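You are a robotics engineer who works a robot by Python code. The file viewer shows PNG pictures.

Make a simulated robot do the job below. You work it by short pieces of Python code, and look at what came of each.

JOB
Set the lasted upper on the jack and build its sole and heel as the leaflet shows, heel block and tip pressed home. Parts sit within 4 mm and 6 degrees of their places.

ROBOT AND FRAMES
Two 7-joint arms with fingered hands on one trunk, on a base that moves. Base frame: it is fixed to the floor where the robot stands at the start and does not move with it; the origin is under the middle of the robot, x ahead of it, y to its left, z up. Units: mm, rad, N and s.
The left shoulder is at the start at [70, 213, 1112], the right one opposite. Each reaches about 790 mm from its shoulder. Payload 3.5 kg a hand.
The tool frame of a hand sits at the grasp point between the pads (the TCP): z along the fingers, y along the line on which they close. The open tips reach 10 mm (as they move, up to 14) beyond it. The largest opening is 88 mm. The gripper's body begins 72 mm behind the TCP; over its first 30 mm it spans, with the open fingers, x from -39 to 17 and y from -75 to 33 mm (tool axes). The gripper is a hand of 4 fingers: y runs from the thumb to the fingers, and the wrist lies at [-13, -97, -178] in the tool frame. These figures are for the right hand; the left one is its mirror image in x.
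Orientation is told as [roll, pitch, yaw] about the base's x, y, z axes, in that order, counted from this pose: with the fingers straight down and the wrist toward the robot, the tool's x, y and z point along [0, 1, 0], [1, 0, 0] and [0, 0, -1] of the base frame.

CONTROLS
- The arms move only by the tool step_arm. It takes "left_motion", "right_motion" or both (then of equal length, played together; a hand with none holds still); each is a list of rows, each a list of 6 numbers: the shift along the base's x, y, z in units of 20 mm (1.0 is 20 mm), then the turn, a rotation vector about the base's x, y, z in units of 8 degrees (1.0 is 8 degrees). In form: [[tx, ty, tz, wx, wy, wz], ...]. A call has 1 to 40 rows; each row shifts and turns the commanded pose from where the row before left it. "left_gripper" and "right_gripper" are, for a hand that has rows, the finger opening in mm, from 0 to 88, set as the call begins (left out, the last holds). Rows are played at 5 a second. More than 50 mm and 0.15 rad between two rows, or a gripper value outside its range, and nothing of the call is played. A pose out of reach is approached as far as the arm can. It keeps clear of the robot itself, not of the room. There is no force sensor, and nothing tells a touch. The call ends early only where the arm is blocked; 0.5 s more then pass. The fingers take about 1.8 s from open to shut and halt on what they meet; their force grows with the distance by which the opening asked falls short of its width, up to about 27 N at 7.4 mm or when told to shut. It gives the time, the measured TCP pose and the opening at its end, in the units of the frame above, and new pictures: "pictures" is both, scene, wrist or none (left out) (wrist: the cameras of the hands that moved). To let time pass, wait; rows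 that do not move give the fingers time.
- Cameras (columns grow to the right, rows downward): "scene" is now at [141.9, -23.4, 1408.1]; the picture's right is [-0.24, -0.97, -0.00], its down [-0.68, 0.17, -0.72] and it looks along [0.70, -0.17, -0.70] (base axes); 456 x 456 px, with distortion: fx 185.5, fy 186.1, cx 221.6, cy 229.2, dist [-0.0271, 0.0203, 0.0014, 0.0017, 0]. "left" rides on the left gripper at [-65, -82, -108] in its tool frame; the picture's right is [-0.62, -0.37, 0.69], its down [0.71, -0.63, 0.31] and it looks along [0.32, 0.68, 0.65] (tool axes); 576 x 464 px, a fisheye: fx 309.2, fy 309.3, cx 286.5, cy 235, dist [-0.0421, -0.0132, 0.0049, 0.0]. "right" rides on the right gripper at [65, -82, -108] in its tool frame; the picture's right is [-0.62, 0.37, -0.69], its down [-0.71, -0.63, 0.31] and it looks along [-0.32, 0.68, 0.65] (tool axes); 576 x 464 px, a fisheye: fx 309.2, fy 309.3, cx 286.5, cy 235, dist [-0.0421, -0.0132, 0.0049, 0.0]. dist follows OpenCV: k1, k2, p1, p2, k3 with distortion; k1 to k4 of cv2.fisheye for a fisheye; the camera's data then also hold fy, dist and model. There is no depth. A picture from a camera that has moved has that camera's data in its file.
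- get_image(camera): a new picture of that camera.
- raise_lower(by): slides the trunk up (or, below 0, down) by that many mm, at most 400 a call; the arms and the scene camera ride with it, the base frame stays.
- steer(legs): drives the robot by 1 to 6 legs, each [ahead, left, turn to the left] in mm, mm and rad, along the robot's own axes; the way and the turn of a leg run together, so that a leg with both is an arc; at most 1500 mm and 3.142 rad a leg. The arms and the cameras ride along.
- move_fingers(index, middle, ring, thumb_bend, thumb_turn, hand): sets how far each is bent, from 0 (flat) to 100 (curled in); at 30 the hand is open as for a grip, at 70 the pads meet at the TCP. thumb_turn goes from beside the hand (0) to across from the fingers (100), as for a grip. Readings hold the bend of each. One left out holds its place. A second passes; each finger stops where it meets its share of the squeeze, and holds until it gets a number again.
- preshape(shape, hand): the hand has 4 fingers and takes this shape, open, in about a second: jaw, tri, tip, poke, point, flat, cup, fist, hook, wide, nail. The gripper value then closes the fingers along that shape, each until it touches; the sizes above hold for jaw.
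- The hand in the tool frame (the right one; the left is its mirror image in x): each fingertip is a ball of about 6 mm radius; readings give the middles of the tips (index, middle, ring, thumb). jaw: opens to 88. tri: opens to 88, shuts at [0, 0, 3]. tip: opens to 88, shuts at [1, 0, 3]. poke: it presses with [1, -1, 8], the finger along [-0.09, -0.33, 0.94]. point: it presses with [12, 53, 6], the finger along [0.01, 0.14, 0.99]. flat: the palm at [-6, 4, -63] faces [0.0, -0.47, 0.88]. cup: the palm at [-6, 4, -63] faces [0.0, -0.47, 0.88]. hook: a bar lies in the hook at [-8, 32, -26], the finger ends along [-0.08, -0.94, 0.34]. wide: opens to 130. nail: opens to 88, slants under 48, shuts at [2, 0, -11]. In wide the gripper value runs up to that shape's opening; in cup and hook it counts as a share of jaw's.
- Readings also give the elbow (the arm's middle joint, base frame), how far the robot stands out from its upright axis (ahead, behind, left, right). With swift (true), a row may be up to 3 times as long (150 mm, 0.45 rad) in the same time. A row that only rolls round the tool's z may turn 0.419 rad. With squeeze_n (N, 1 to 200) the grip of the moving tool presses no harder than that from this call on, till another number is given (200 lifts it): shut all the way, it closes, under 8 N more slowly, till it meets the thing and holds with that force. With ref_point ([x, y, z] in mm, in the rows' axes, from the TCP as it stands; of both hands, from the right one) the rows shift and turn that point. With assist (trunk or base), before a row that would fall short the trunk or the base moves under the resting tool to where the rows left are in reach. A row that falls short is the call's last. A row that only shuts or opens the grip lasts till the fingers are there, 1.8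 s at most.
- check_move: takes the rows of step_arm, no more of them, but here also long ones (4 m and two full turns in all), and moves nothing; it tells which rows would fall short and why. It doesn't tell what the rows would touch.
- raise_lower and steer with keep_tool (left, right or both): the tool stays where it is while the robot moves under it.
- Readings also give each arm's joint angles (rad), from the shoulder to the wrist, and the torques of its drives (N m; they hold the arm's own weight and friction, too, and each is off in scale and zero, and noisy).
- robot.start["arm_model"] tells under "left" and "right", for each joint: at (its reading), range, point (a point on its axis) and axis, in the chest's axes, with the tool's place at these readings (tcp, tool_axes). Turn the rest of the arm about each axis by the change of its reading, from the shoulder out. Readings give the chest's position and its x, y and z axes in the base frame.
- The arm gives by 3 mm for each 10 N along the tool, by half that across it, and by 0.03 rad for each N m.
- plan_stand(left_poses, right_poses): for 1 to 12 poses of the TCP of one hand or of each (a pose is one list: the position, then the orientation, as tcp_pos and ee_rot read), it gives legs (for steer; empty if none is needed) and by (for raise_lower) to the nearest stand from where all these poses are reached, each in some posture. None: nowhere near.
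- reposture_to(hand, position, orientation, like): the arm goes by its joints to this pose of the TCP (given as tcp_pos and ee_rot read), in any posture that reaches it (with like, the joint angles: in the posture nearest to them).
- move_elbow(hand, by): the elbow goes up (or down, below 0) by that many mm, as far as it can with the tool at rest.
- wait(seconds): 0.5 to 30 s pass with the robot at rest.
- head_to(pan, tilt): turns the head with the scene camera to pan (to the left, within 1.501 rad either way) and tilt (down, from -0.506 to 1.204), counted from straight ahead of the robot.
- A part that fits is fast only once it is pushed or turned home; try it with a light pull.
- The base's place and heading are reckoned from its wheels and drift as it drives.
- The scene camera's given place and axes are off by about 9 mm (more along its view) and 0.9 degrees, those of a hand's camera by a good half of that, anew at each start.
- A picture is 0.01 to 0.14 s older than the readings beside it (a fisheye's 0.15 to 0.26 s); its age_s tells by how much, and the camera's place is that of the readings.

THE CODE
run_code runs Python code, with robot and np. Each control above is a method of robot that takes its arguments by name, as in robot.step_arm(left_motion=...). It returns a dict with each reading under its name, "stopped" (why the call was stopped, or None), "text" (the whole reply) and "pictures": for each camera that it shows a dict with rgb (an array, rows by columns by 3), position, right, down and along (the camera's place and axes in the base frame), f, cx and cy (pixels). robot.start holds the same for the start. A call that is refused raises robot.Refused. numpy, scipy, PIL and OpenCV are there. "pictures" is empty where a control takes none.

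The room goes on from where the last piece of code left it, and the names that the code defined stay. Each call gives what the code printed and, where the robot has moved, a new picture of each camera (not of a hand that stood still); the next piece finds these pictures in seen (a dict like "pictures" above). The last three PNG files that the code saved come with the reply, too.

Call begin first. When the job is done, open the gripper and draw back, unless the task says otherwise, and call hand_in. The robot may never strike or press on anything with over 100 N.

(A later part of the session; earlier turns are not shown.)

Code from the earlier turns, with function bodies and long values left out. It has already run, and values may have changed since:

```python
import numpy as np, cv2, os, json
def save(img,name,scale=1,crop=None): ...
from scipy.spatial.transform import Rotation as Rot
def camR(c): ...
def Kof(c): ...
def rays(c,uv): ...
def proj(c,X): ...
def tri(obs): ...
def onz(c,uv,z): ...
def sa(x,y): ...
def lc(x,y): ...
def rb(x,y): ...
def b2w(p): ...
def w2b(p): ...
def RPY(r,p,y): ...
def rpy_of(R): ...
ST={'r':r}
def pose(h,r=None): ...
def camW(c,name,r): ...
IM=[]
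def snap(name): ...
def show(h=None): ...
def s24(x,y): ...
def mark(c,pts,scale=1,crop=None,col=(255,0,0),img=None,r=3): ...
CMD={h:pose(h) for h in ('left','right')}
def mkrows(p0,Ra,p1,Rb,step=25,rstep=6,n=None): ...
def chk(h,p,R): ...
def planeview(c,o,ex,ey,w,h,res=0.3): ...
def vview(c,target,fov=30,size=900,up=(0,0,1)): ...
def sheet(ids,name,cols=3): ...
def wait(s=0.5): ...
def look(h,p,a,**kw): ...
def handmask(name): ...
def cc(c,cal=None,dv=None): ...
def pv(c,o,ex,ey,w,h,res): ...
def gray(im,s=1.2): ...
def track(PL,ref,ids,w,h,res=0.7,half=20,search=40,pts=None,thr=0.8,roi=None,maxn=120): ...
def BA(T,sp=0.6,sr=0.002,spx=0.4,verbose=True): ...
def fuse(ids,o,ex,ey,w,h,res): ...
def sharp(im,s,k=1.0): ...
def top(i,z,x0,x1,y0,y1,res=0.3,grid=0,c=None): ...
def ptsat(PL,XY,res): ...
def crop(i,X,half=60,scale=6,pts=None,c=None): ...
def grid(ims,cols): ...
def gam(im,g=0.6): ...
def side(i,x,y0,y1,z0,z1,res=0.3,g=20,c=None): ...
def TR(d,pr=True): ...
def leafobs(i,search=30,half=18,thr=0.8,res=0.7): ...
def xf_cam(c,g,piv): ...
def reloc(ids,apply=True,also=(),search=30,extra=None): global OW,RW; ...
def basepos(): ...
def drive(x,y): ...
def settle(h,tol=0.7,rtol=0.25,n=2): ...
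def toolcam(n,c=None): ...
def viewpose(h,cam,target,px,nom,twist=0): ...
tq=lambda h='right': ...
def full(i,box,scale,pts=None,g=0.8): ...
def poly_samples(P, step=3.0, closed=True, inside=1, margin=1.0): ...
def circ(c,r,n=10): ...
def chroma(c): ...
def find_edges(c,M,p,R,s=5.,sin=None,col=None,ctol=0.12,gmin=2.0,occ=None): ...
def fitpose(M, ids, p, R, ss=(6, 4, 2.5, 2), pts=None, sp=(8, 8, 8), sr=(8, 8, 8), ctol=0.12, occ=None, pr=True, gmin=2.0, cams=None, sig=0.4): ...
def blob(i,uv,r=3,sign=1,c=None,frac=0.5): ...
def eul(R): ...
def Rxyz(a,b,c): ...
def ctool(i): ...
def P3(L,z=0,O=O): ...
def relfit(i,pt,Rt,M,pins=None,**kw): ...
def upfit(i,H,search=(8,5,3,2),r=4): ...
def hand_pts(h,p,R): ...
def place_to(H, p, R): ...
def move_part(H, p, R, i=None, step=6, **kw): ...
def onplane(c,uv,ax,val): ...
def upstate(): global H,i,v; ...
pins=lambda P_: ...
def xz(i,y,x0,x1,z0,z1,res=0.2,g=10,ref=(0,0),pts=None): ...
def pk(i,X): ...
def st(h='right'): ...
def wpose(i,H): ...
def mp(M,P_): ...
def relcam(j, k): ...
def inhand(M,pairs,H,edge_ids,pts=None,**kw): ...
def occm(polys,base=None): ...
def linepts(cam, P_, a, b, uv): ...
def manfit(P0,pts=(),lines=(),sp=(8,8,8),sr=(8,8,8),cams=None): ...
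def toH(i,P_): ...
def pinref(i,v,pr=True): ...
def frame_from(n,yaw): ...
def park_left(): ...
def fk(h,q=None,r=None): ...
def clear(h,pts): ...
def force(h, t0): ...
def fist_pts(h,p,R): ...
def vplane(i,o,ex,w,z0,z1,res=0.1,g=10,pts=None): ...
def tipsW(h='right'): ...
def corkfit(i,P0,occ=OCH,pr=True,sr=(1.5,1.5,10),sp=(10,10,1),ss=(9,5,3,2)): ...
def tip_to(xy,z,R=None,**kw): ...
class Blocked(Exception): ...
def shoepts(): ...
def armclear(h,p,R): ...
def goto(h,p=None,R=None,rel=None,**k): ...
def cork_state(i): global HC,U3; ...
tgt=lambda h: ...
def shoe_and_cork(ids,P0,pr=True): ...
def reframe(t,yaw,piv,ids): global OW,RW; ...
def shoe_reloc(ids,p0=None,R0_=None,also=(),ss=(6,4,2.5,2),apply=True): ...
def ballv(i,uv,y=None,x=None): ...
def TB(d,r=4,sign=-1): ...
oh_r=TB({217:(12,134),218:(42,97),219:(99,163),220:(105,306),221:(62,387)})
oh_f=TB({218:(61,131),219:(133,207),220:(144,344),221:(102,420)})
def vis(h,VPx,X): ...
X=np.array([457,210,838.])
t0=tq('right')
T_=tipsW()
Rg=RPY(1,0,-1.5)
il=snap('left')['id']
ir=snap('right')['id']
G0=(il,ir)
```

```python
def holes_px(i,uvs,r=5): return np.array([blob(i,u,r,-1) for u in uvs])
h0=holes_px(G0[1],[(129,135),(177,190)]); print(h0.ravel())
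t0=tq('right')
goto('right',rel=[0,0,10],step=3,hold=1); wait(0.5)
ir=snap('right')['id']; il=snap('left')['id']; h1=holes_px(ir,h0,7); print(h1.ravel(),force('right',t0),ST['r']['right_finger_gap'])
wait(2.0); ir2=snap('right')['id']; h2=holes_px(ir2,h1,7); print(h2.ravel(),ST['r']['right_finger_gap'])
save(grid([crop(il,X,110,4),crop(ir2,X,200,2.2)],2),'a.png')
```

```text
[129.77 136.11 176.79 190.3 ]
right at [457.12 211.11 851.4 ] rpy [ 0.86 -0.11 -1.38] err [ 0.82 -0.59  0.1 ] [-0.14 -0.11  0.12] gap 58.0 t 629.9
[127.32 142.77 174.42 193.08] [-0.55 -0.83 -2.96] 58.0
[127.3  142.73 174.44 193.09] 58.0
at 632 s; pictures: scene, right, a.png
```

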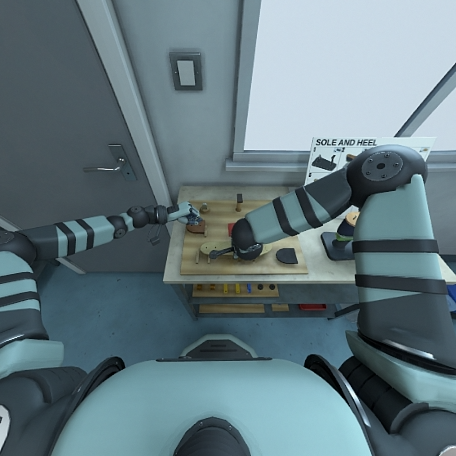

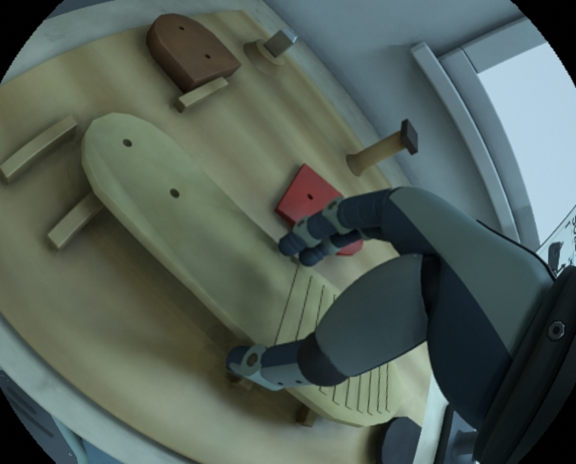

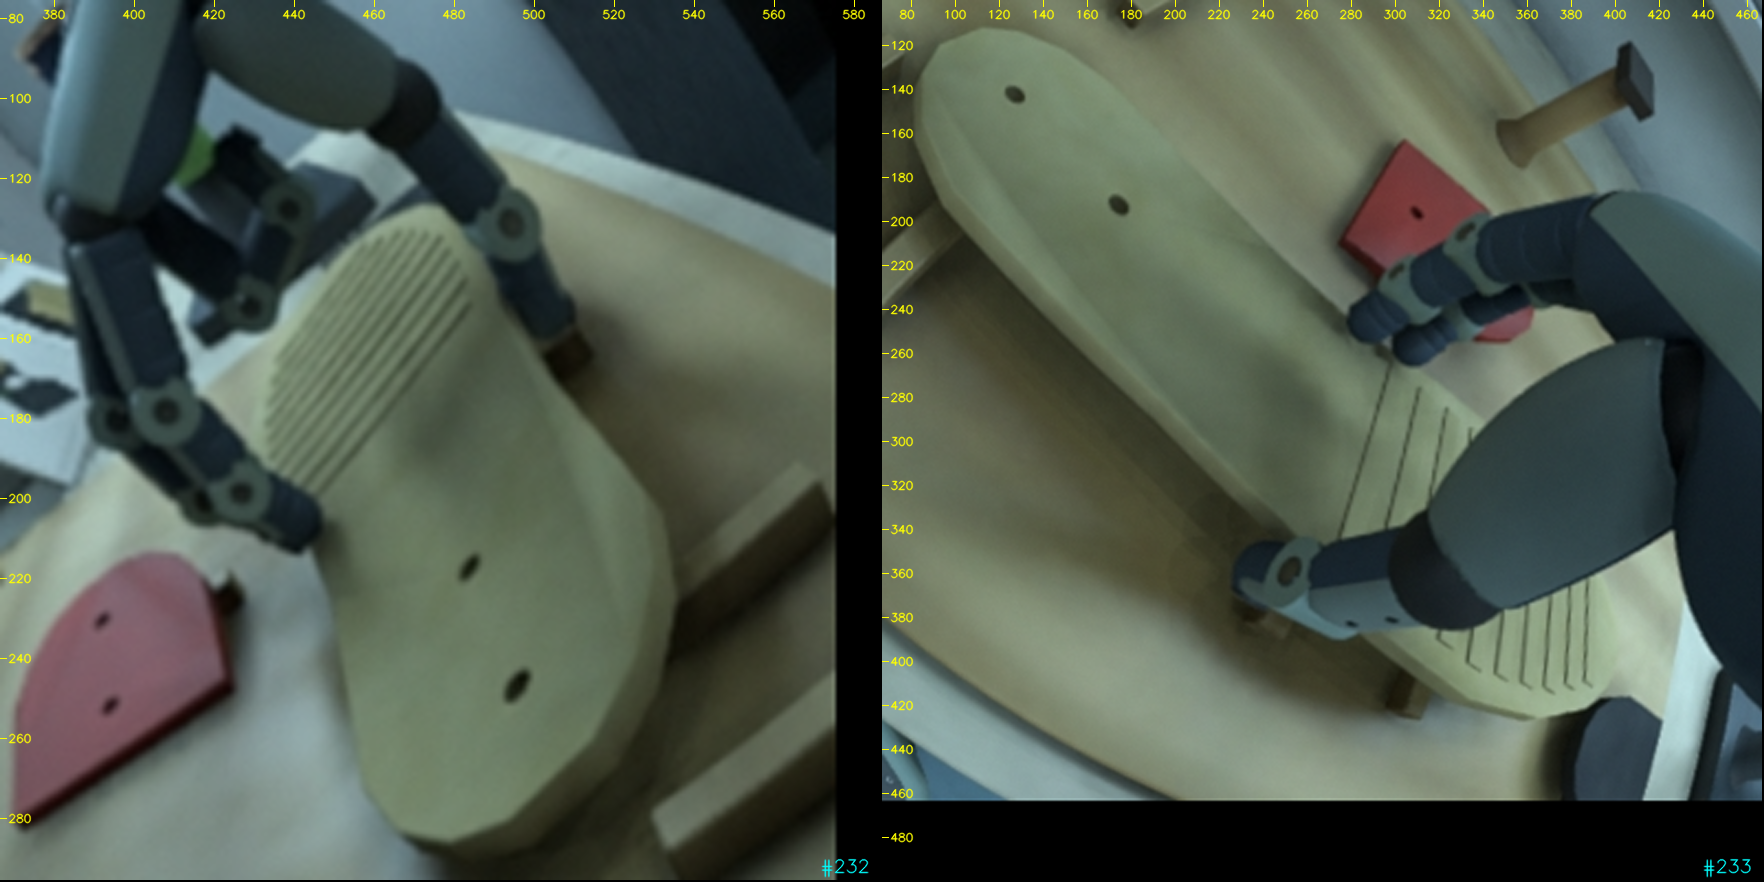

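```python
OW_=np.array([(457,332.5),(468,330.5),(476,324.5),(482.5,314),(486,298.5),(484.7,245),(486,215),(492,187),(496,157.5),(493.5,129),(485.5,103),(477,91),(465.5,84),(453,82.5),(441,88),(431.5,99),(421.5,128),(416.2,158),(419.5,188),(427.5,216),(431.8,246),(433.5,302.5),(439,318),(448,328)])
yw=np.arctan2(-(oh_r-oh_f)[0],(oh_r-oh_f)[1]); RO=Rot.from_rotvec([0,0,yw]).as_matrix(); PO=(np.r_[oh_f[:2],838.4],RO)
OO=(np.c_[OW_,np.full(len(OW_),838.4)]-PO[0])@RO; print(OO[:,:2].round(1).tolist(), np.degrees(yw))
HF=np.array([0,0,0.]); HR=np.array([0,33.1,0.])
a=TR({il:blob(il,(495.5,246.5),3,-1),ir:h1[0]}); b=TR({il:blob(il,(484,217),3,-1),ir:h1[1]})
print(a-b)
print(tipsW(),ST['r']['right_bend'])
save(grid([gam(full(il,(400,120,560,300),5),0.7),gam(full(ir2,(200,200,380,400),4.5),0.7)],2),'a.png')
```

```text
[[-5.0, 53.8], [6.1, 52.1], [14.2, 46.3], [21.0, 35.9], [24.9, 20.5], [25.0, -33.0], [27.1, -62.9], [33.8, -90.8], [38.6, -120.1], [36.8, -148.7], [29.5, -174.9], [21.4, -187.1], [10.0, -194.4], [-2.4, -196.2], [-14.6, -191.1], [-24.3, -180.3], [-35.1, -151.6], [-41.2, -121.7], [-38.7, -91.7], [-31.4, -63.5], [-27.9, -33.4], [-27.7, 23.2], [-22.6, 38.8], [-13.9, 49.0]] -1.5039196116561158
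[461.08 311.05 842.23] [2.1, 2.6]
[460.71 278.27 843.71] [2.1, 3.1]
[ 0.38 32.78 -1.47]
[[488.28 216.81 846.76]
 [493.56 203.76 848.18]
 [452.49 189.58 905.47]
 [421.75 212.49 847.94]] [47.0, 41.0, 100.0, 43.0, 99.0]
at 632 s; pictures: a.png
```

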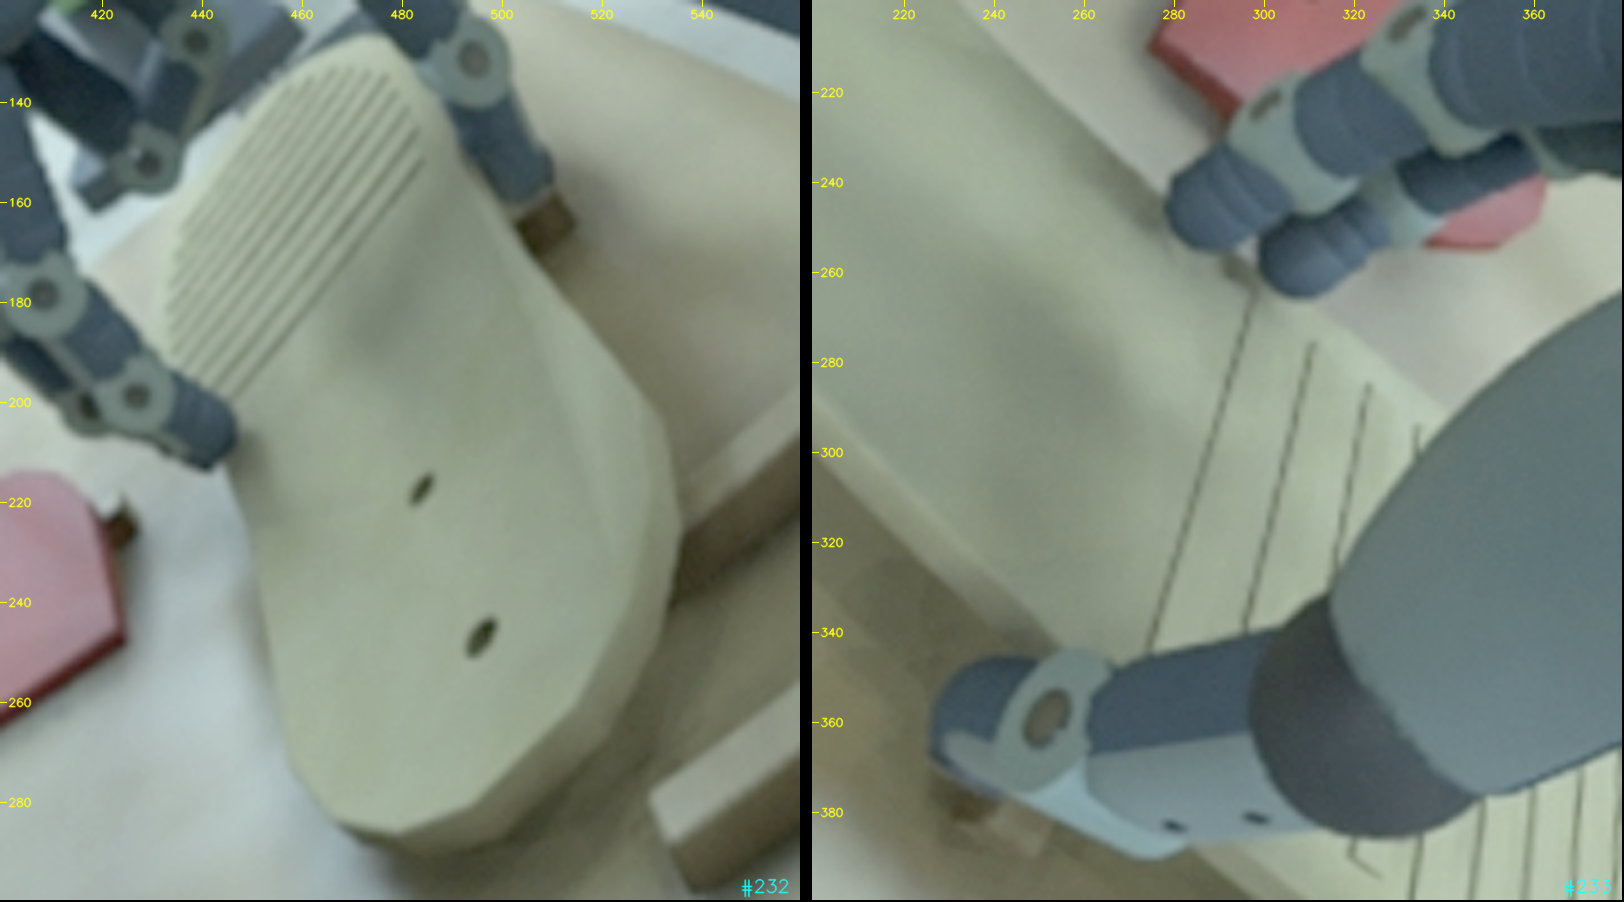

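```python
goto('right',rel=[0,0,-7.5],step=2,hold=1)
goto('right',grip=70,hold=6); wait(0.5)
il=snap('left')['id']; ir=snap('right')['id']
a=TR({il:blob(il,(499,251),4,-1),ir:blob(ir,pk(ir,oh_r),6,-1)}); b=TR({il:blob(il,(490,223),4,-1),ir:blob(ir,pk(ir,oh_f),6,-1)})
print(tipsW())
save(grid([crop(i,X,70,6) for i in (il,)]+[crop(ir,X,105,4)],2),'a.png')
```

```text
right at [457.42 211.06 843.9 ] rpy [ 0.86 -0.17 -1.38] err [ 1.12 -0.64  0.1 ] [-0.14 -0.17  0.12] gap 57.2 t 633.5
right at [457.76 210.08 844.6 ] rpy [ 0.86 -0.11 -1.38] err [ 1.46 -1.62  0.8 ] [-0.14 -0.11  0.12] gap 70.2 t 635.9
[463.31 312.37 839.85] [1.8, 2.3]
[462.02 280.03 839.96] [1.8, 2.6]
[[498.64 217.15 841.8 ]
 [499.78 202.21 842.08]
 [451.45 188.73 890.97]
 [415.57 210.83 842.41]]
at 636 s; pictures: scene, right, a.png
```

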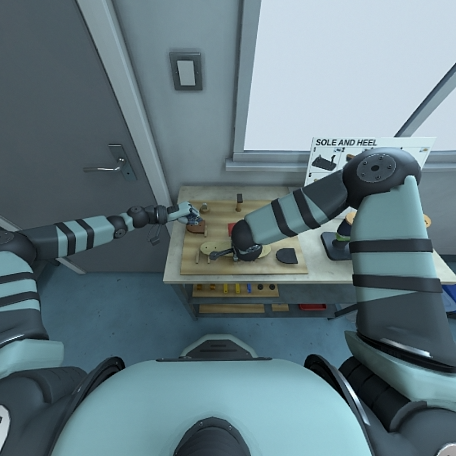

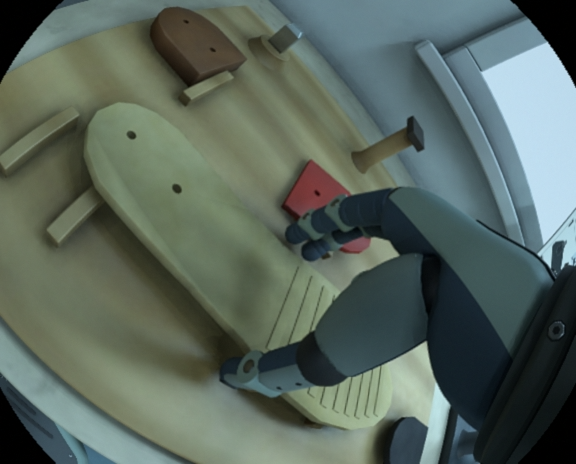

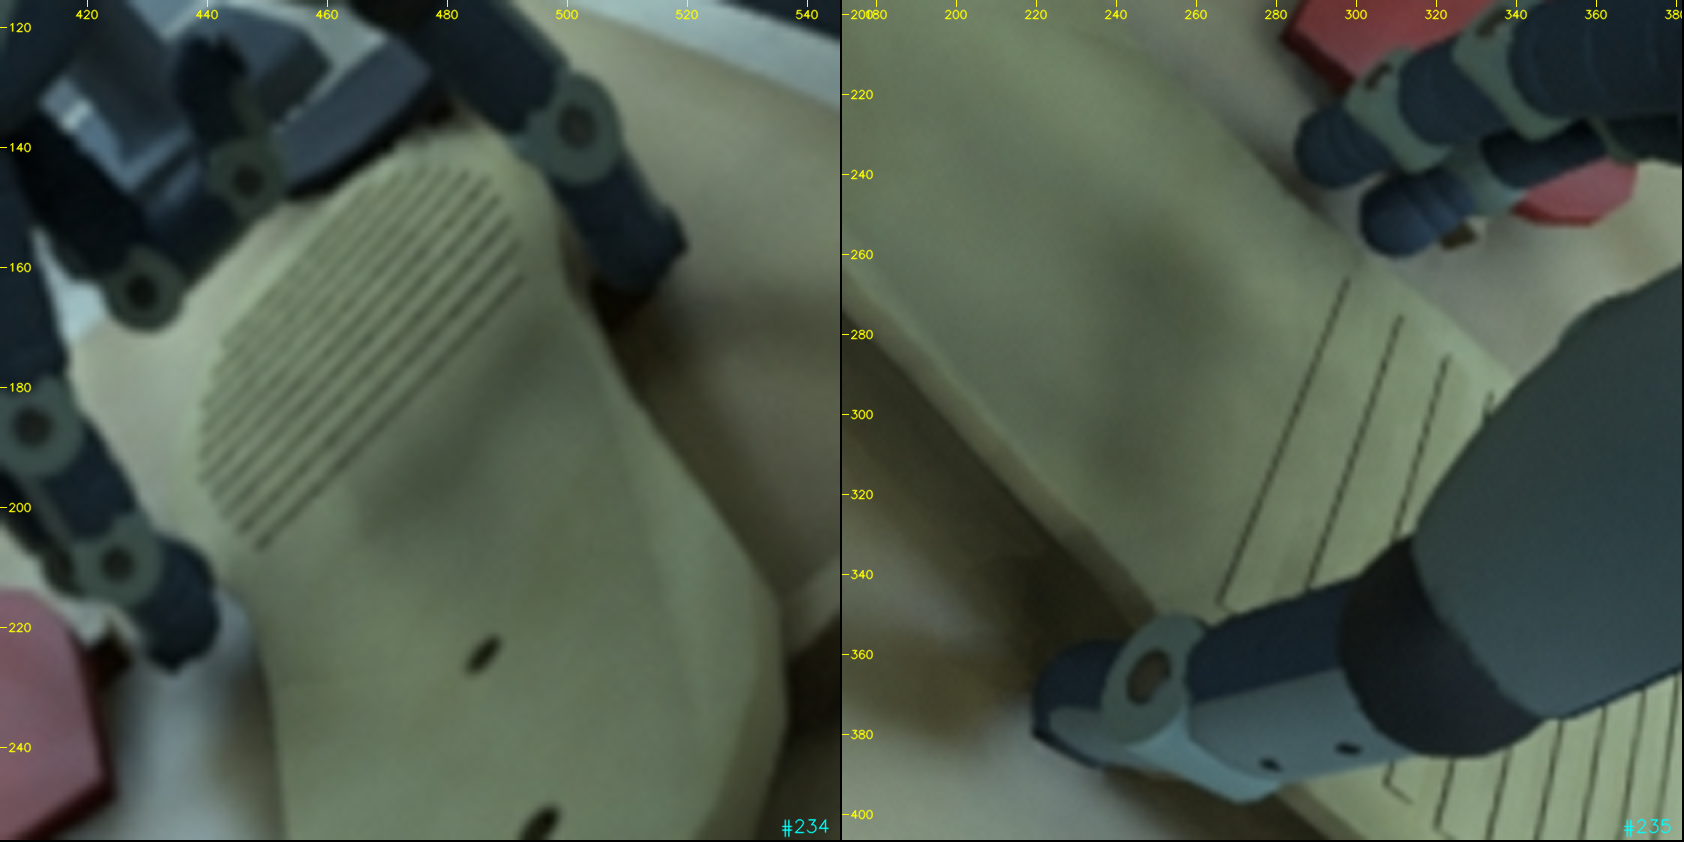

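```python
Rg=RPY(0.5,0.7,-1.8)
goto('right',[457.0,213.8,842],Rg,step=2,hold=1); t0=tq('right')
for k in range(8):
    goto('right',rel=[0,0,-1],hold=1,quiet=True); F=force('right',t0); print(CMD['right'][0][2],pose('right')[0],F,ST['r']['right_bend'])
    if F[2]>4: break
il=snap('left')['id']; ir=snap('right')['id']
save(grid([gam(crop(i,X,70,6),0.7) for i in (il,)]+[gam(crop(ir,X,105,4),0.7)],2),'a.png')
```

```text
right at [458.62 211.56 842.4 ] rpy [ 0.8   0.8  -1.66] err [ 1.62 -2.24  0.4 ] [0.31 0.09 0.13] gap 70.2 t 637.3
841.0 [457.91 213.3  841.5 ] [0.18 0.2  0.08] [38.0, 37.0, 95.0, 38.0, 98.0]
840.0 [458.22 212.13 840.3 ] [0.41 0.2  1.43] [38.0, 37.0, 95.0, 38.0, 98.0]
839.0 [457.32 212.8  839.5 ] [0.96 0.49 0.08] [38.0, 38.0, 95.0, 38.0, 98.0]
838.0 [457.02 212.85 839.1 ] [2.3  0.1  2.65] [38.0, 38.0, 95.0, 38.0, 98.0]
837.0 [457.92 212.79 839.5 ] [1.77 0.25 6.05] [38.0, 39.0, 95.0, 38.0, 98.0]
at 641 s; pictures: scene, right, a.png
```

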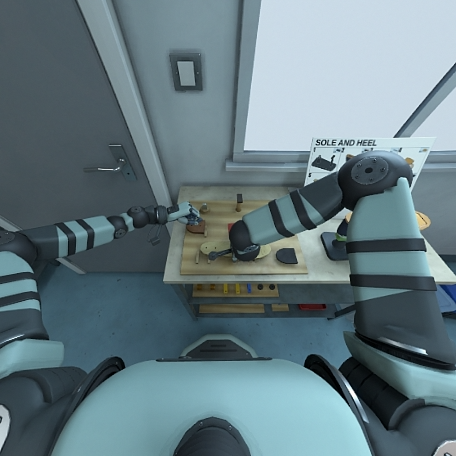

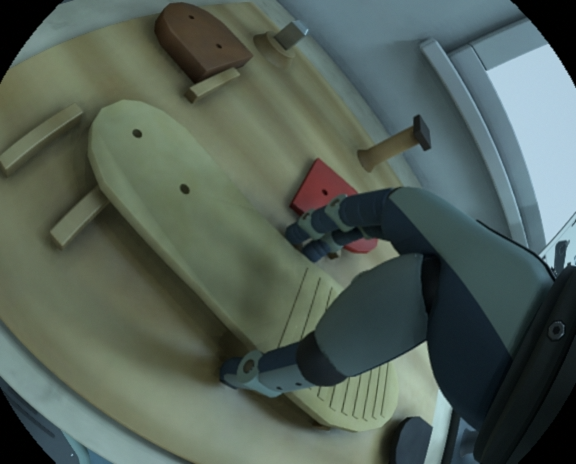

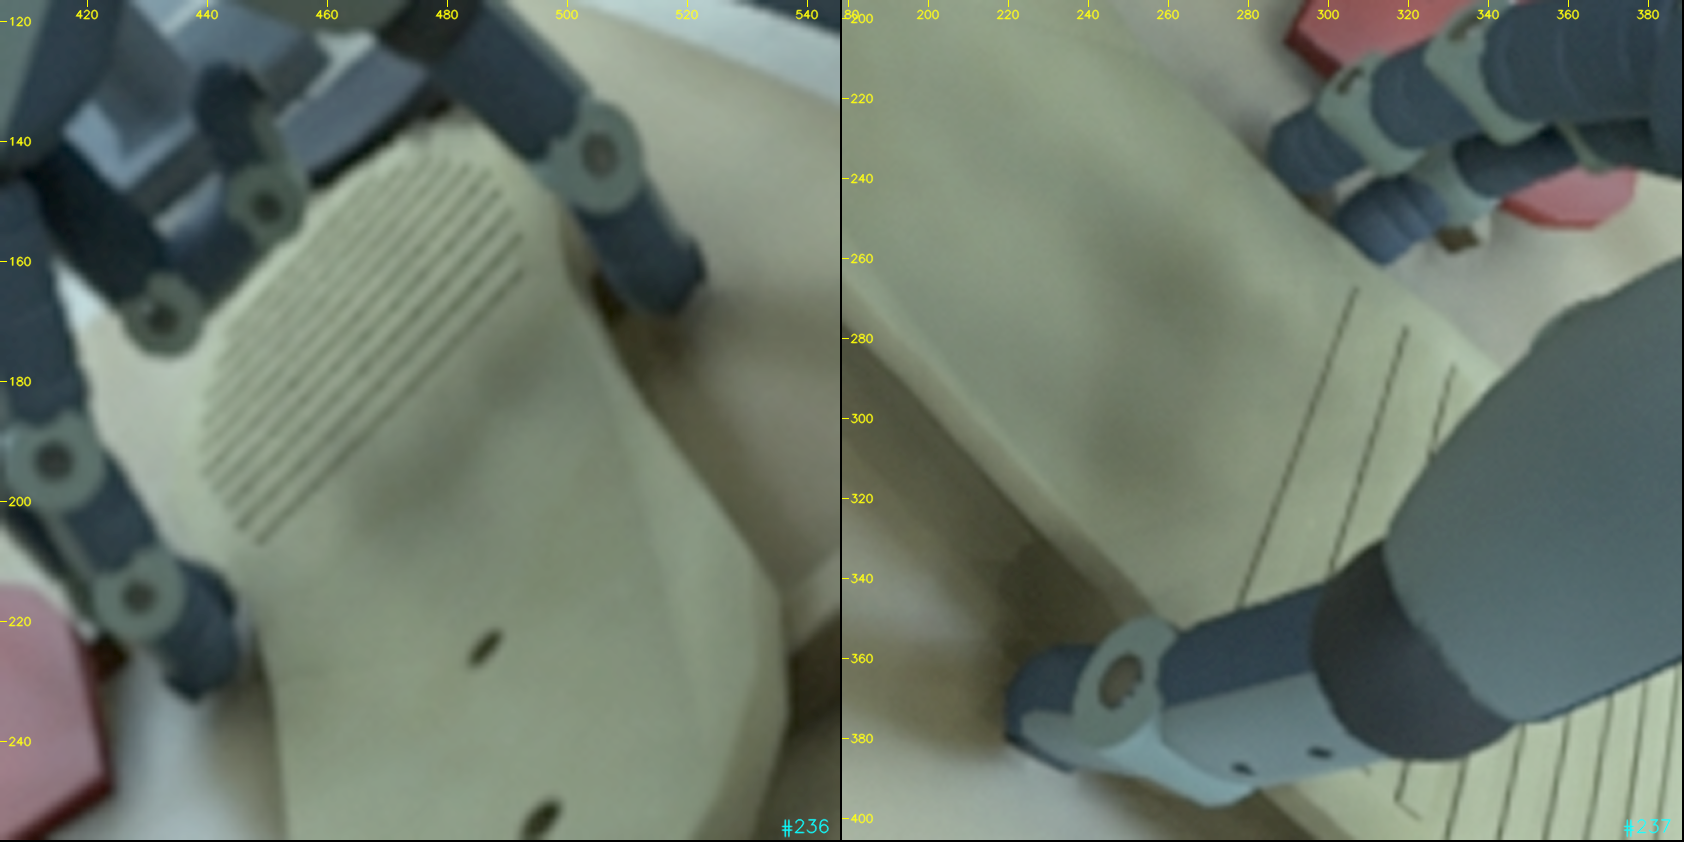

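```python
goto('right',[457.8,213.8,839.6],RPY(0.3,0.3,-1.8),step=2,hold=1); print(force('right',t0))
goto('right',grip=57,hold=8,squeeze_n=5); wait(1.0)
print(ST['r']['right_fingertips'],ST['r']['right_finger_gap'],ST['r']['right_bend'],force('right',t0))
il=snap('left')['id']; ir=snap('right')['id']
a=TR({il:blob(il,(496,253),4,-1),ir:blob(ir,pk(ir,a),6,-1)}); b=TR({il:blob(il,(486,224),4,-1),ir:blob(ir,pk(ir,b),6,-1)})
save(grid([gam(crop(i,X,70,6),0.7) for i in (il,)]+[gam(crop(ir,X,105,4),0.7)],2),'a.png')
G0=(il,ir)
```

```text
right at [458.37 212.41 839.9 ] rpy [ 0.52  0.17 -1.55] err [ 0.57 -1.39  0.3 ] [ 0.21 -0.13  0.25] gap 70.4 t 641.7
[ 1.81  0.12 -0.88]
right at [458.37 212.41 839.8 ] rpy [ 0.63  0.34 -1.66] err [ 0.57 -1.39  0.2 ] [0.33 0.03 0.14] gap 64.1 t 644.0
[[7.4, 35.9, 2.8], [-7.1, 39.2, 3.6], [-21.3, -4.2, -53.6], [-1.1, -38.7, 2.7]] 64.1 [43.0, 40.0, 100.0, 41.0, 99.0] [ 0.58  0.29 -1.53]
[463.38 310.15 839.51] [1.0, 1.3]
[462.05 277.19 839.51] [1.0, 1.6]
at 645 s; pictures: scene, right, a.png
```

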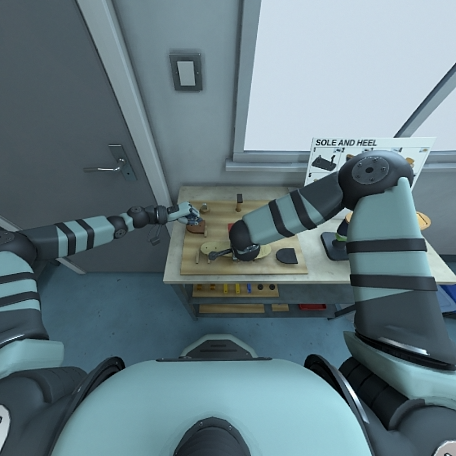

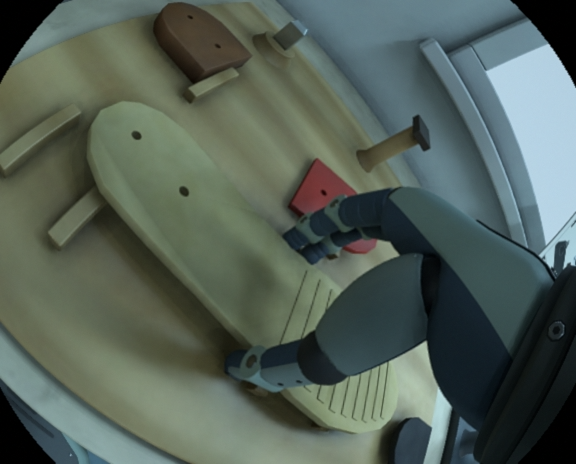

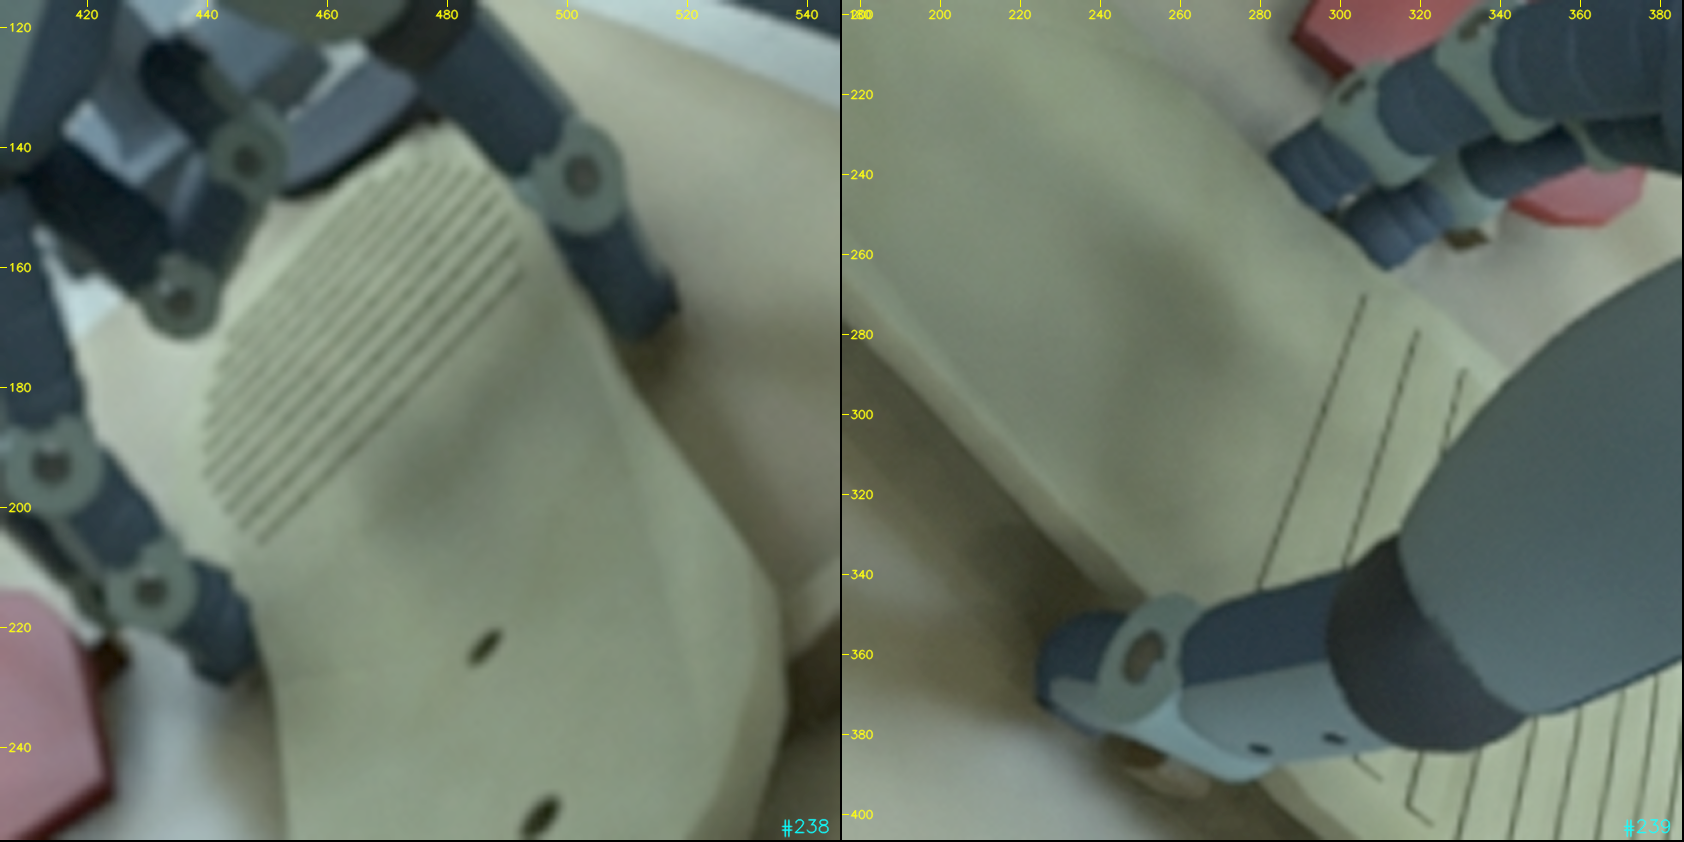

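```python
h0=holes_px(G0[1],[(137,135),(184,191)]); print(h0.ravel())
goto('right',rel=[0,0,12],step=3,hold=1); wait(0.5)
ir=snap('right')['id']; il=snap('left')['id']; h1=holes_px(ir,h0,7); print(h1.ravel(),force('right',t0),ST['r']['right_finger_gap'],ST['r']['right_bend'])
wait(2.0); ir2=snap('right')['id']; h2=holes_px(ir2,h1,7); print(h2.ravel(),ST['r']['right_finger_gap'])
save(grid([gam(crop(il,X,110,4),.7),gam(crop(ir2,X,200,2.2),.7)],2),'a.png')
```

```text
[136.66 135.6  184.   191.68]
right at [458.34 212.82 852.1 ] rpy [ 0.63  0.34 -1.66] err [ 0.54 -0.98  0.5 ] [0.33 0.03 0.14] gap 64.1 t 646.2
[124.45 143.74 187.86 206.29] [ 0.13  0.09 -0.83] 64.1 [43.0, 40.0, 100.0, 41.0, 99.0]
[126.54 142.02 193.27 219.21] 62.6
at 649 s; pictures: scene, right, a.png
```

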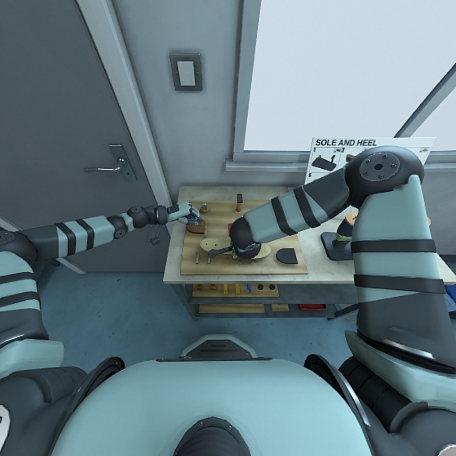

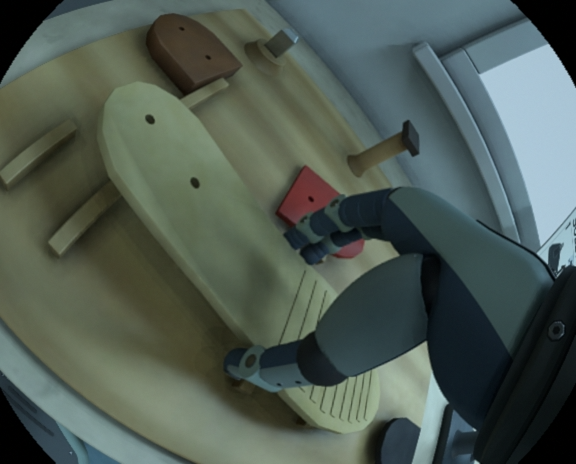

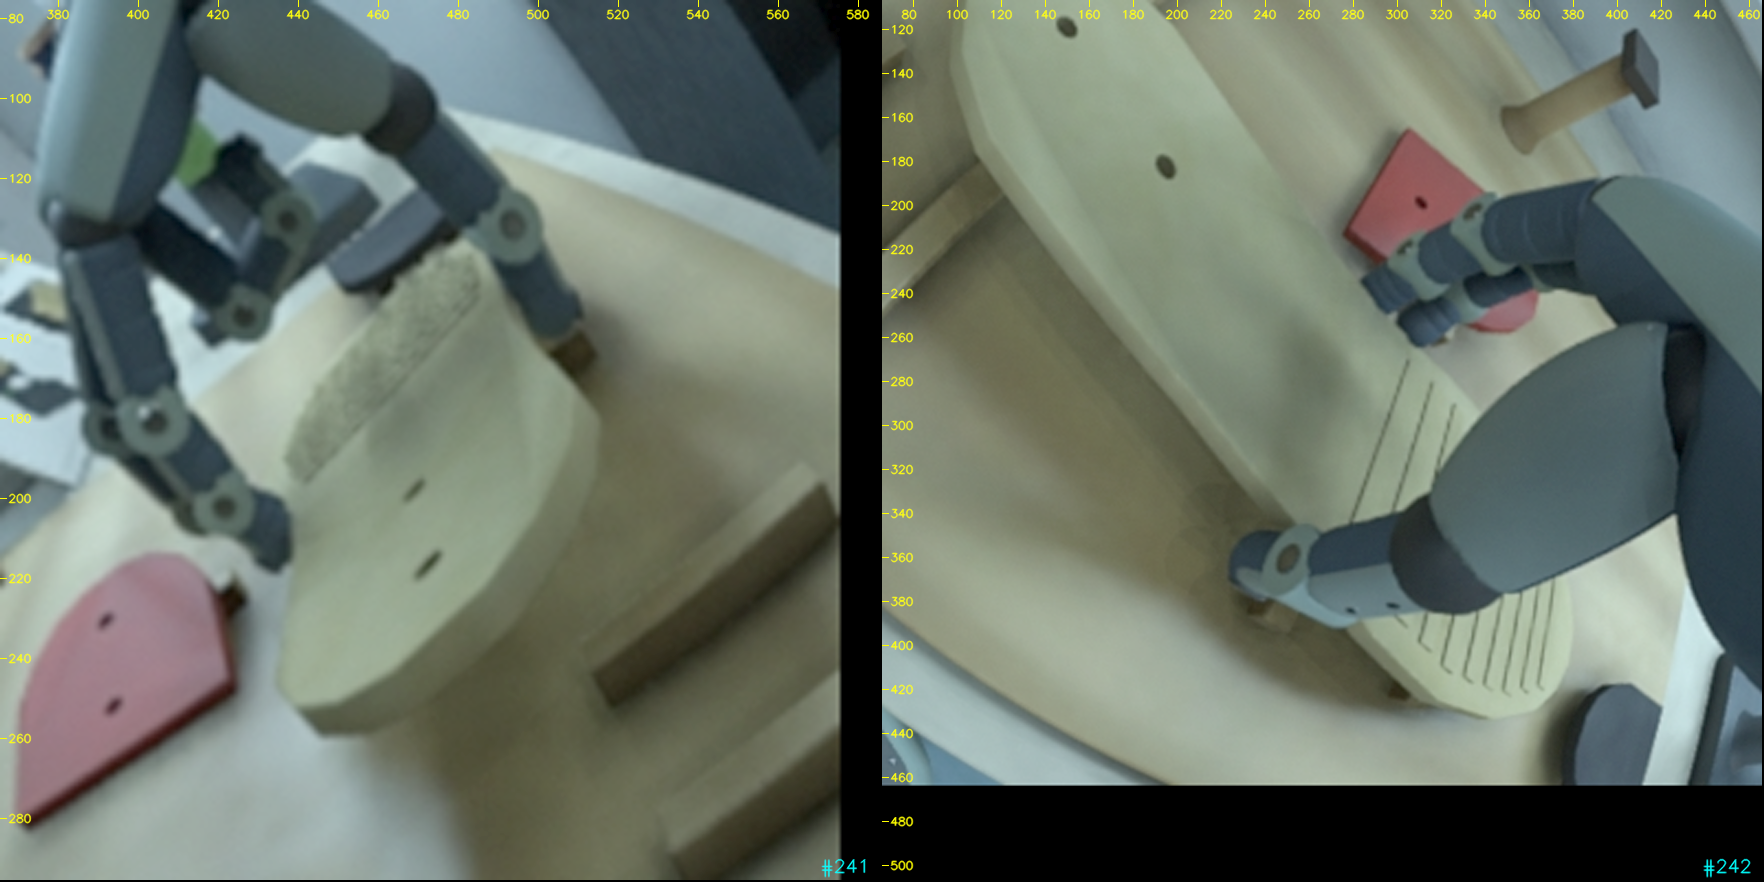

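```python
x_,y_=OO[:,0],OO[:,1]; cr=x_*np.roll(y_,-1)-np.roll(x_,-1)*y_; A_=cr.sum()/2
print('area',A_,'centroid',((x_+np.roll(x_,-1))*cr).sum()/6/A_,((y_+np.roll(y_,-1))*cr).sum()/6/A_)
goto('right',rel=[-1,15.5,0],step=3,hold=1)
goto('right',rel=[0,0,-11.5],step=2,hold=1); print(force('right',t0))
goto('right',grip=78,hold=6); wait(0.5)
goto('right',rel=[0,0,8],step=3,hold=1); wait(0.5)
il=snap('left')['id']; ir=snap('right')['id']
save(grid([gam(crop(il,X,110,4),.7),gam(crop(ir,X,200,2.2),.7)],2),'a.png')
```

```text
area -14524.624999999996 centroid -1.0582151406244145 -78.89987225445235
right at [456.89 227.8  851.7 ] rpy [ 0.57  0.46 -1.66] err [ 0.09 -1.5   0.1 ] [0.28 0.15 0.14] gap 61.7 t 650.2
right at [458.03 228.51 839.  ] rpy [ 0.46  0.23 -1.72] err [ 1.23 -0.79 -1.1 ] [ 0.16 -0.08  0.08] gap 61.7 t 651.8
[ 0.59  0.14 -1.61]
right at [457.11 226.74 839.8 ] rpy [ 0.46  0.23 -1.72] err [ 0.31 -2.56 -0.3 ] [ 0.16 -0.08  0.08] gap 76.8 t 654.4
right at [455.68 227.81 847.7 ] rpy [ 0.57  0.23 -1.72] err [-1.12 -1.49 -0.4 ] [ 0.27 -0.08  0.08] gap 76.8 t 655.9
at 656 s; pictures: scene, right, a.png
```

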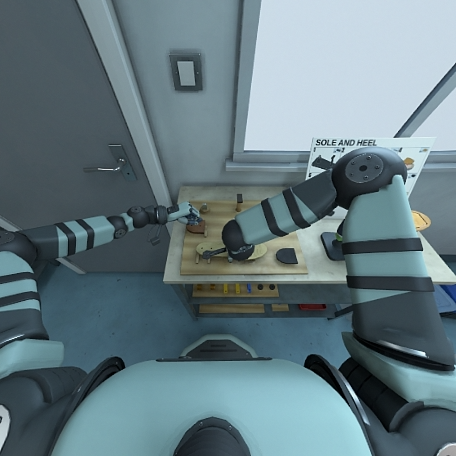

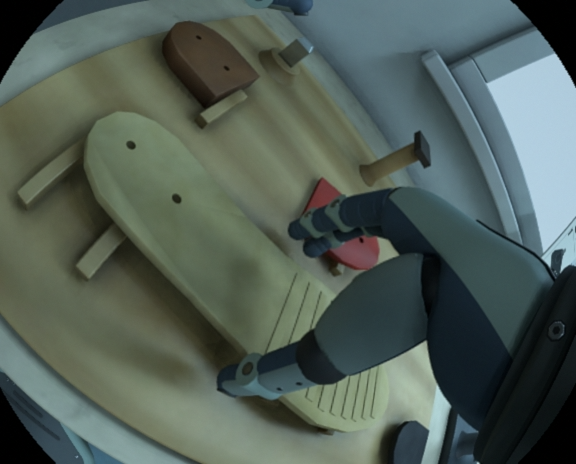

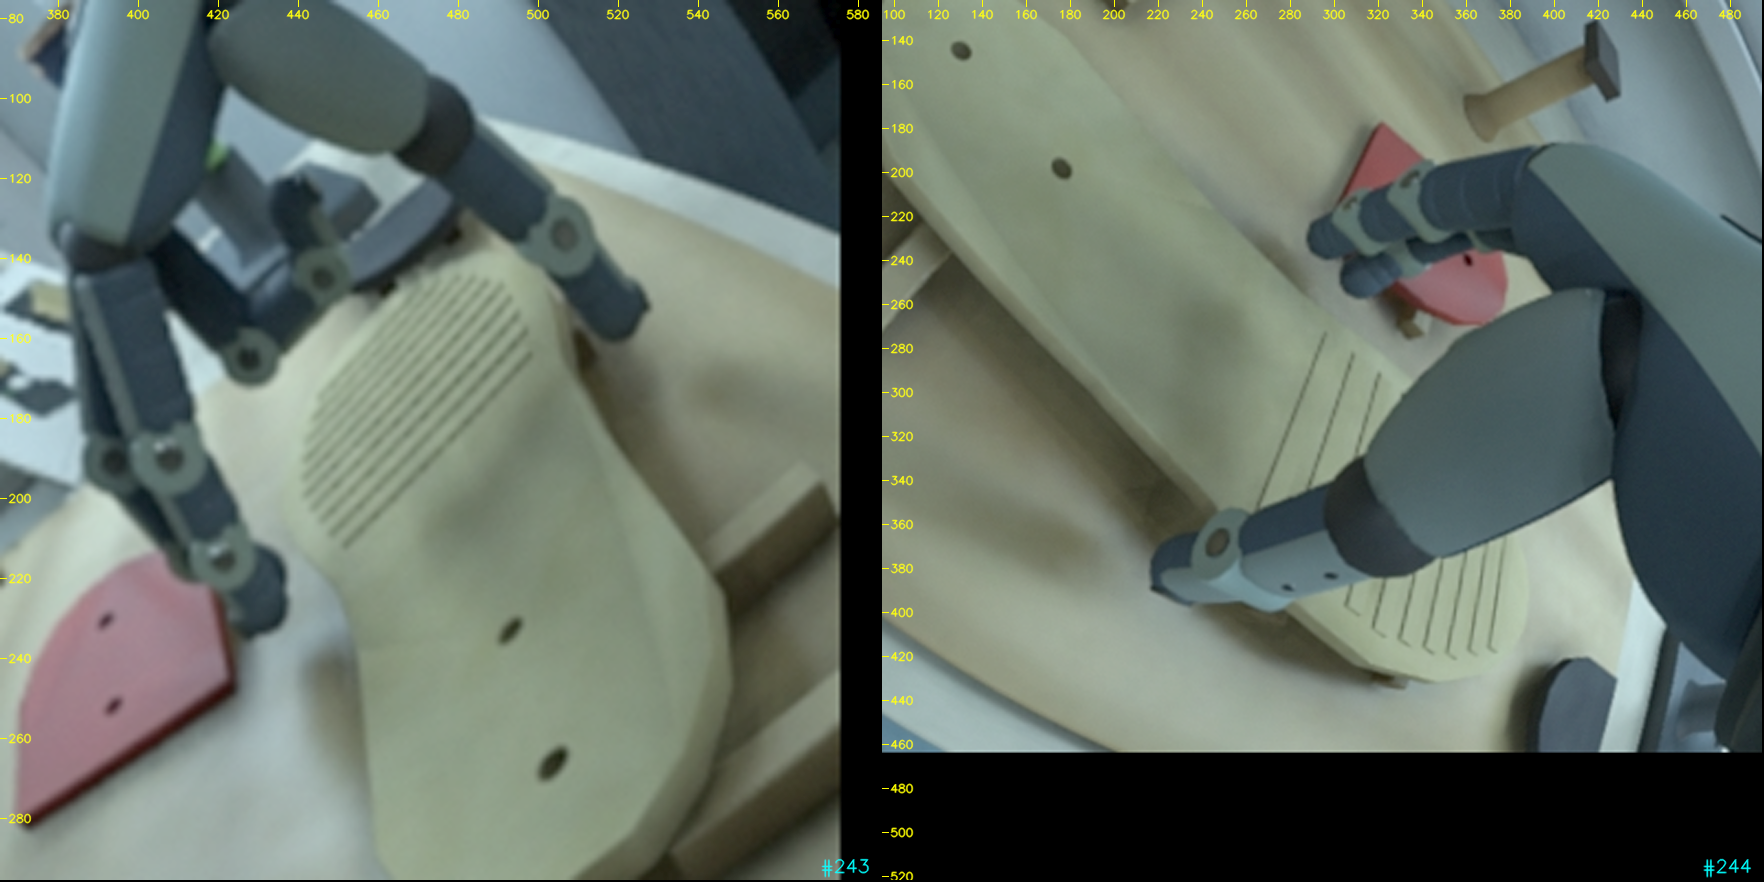

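```python
a=TR({il:blob(il,(503.5,266),4,-1),ir:blob(ir,(131,145),6,-1)}); b=TR({il:blob(il,(493,233),4,-1),ir:blob(ir,(177,198),6,-1)})
print(np.degrees(np.arctan2(-(a-b)[0],(a-b)[1])))
for i_,u1,u2 in ((G0[1],(136.66,135.6),(184,191.68)),(ir,blob(ir,(131,145),6,-1),blob(ir,(177,198),6,-1))):
    print(onz(cc(i_),u1,838.5),onz(cc(i_),u2,838.5),IM[i_]['tcp'])
print(onz(cc(G0[0]),blob(G0[0],(486,224),4,-1),839.5),onz(cc(il),blob(il,(493,233),4,-1),839.5))
```

```text
[461.19 327.27 840.54] [2.1, 2.4]
[459.96 294.78 840.45] [2.0, 2.7]
-2.17911231185578
[463.48 310.31 838.5 ] [461.92 277.15 838.5 ] [458.37 212.41 839.9 ]
[461.4  327.98 838.5 ] [459.9  295.06 838.5 ] [455.86 227.67 847.7 ]
[462.62 276.24 839.5 ] [461.13 291.48 839.5 ]
at 656 s; pictures: none, as the robot has not moved
```

```python
Rg=RPY(0,0.3,-2.2)
goto('right',[454.8,214,848],Rg,step=4,hold=1); t0=tq('right')
goto('right',[454.8,214,841.5],step=2,hold=1); print(force('right',t0))
goto('right',[454.8,214,839.5],step=1,hold=1); print(force('right',t0))
goto('right',grip=61,hold=8,squeeze_n=8); wait(1.0)
print(ST['r']['right_fingertips'],ST['r']['right_finger_gap'],ST['r']['right_bend'],force('right',t0))
il=snap('left')['id']; ir=snap('right')['id']
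a=TR({il:blob(il,(503.5,266),4,-1),ir:blob(ir,pk(ir,a),8,-1)}); b=TR({il:blob(il,(493,233),4,-1),ir:blob(ir,pk(ir,b),8,-1)})
save(grid([gam(crop(i,X,70,6),0.7) for i in (il,)]+[gam(crop(ir,X,105,4),0.7)],2),'a.png')
G0=(il,ir)
```

```text
right at [455.19 212.26 849.5 ] rpy [-0.06  0.4  -2.12] err [ 0.39 -1.74  1.5 ] [-0.05  0.1   0.08] gap 76.8 t 657.7
right at [457.5  212.67 841.5 ] rpy [-0.06  0.4  -2.24] err [ 2.7  -1.33 -0.  ] [-0.05  0.1  -0.03] gap 76.8 t 659.0
[ 1.31  0.17 -0.93]
right at [455.47 212.11 837.7 ] rpy [-0.11  0.34 -2.24] err [ 0.67 -1.89 -1.8 ] [-0.11  0.05 -0.03] gap 76.9 t 659.7
[0.7  0.1  0.11]
right at [455.35 212.02 837.5 ] rpy [-0.11  0.4  -2.24] err [ 0.55 -1.98 -2.  ] [-0.11  0.11 -0.03] gap 70.7 t 662.3
[[8.0, 39.4, 4.6], [-7.6, 43.5, 2.8], [-20.3, -4.3, -55.3], [0.5, -40.1, 2.2]] 70.7 [39.0, 35.0, 100.0, 39.0, 98.0] [ 1.45  0.4  -1.96]
[461.28 325.03 839.7 ] [1.7, 2.0]
[460.15 292.25 839.64] [1.7, 2.4]
at 663 s; pictures: scene, right, a.png
```

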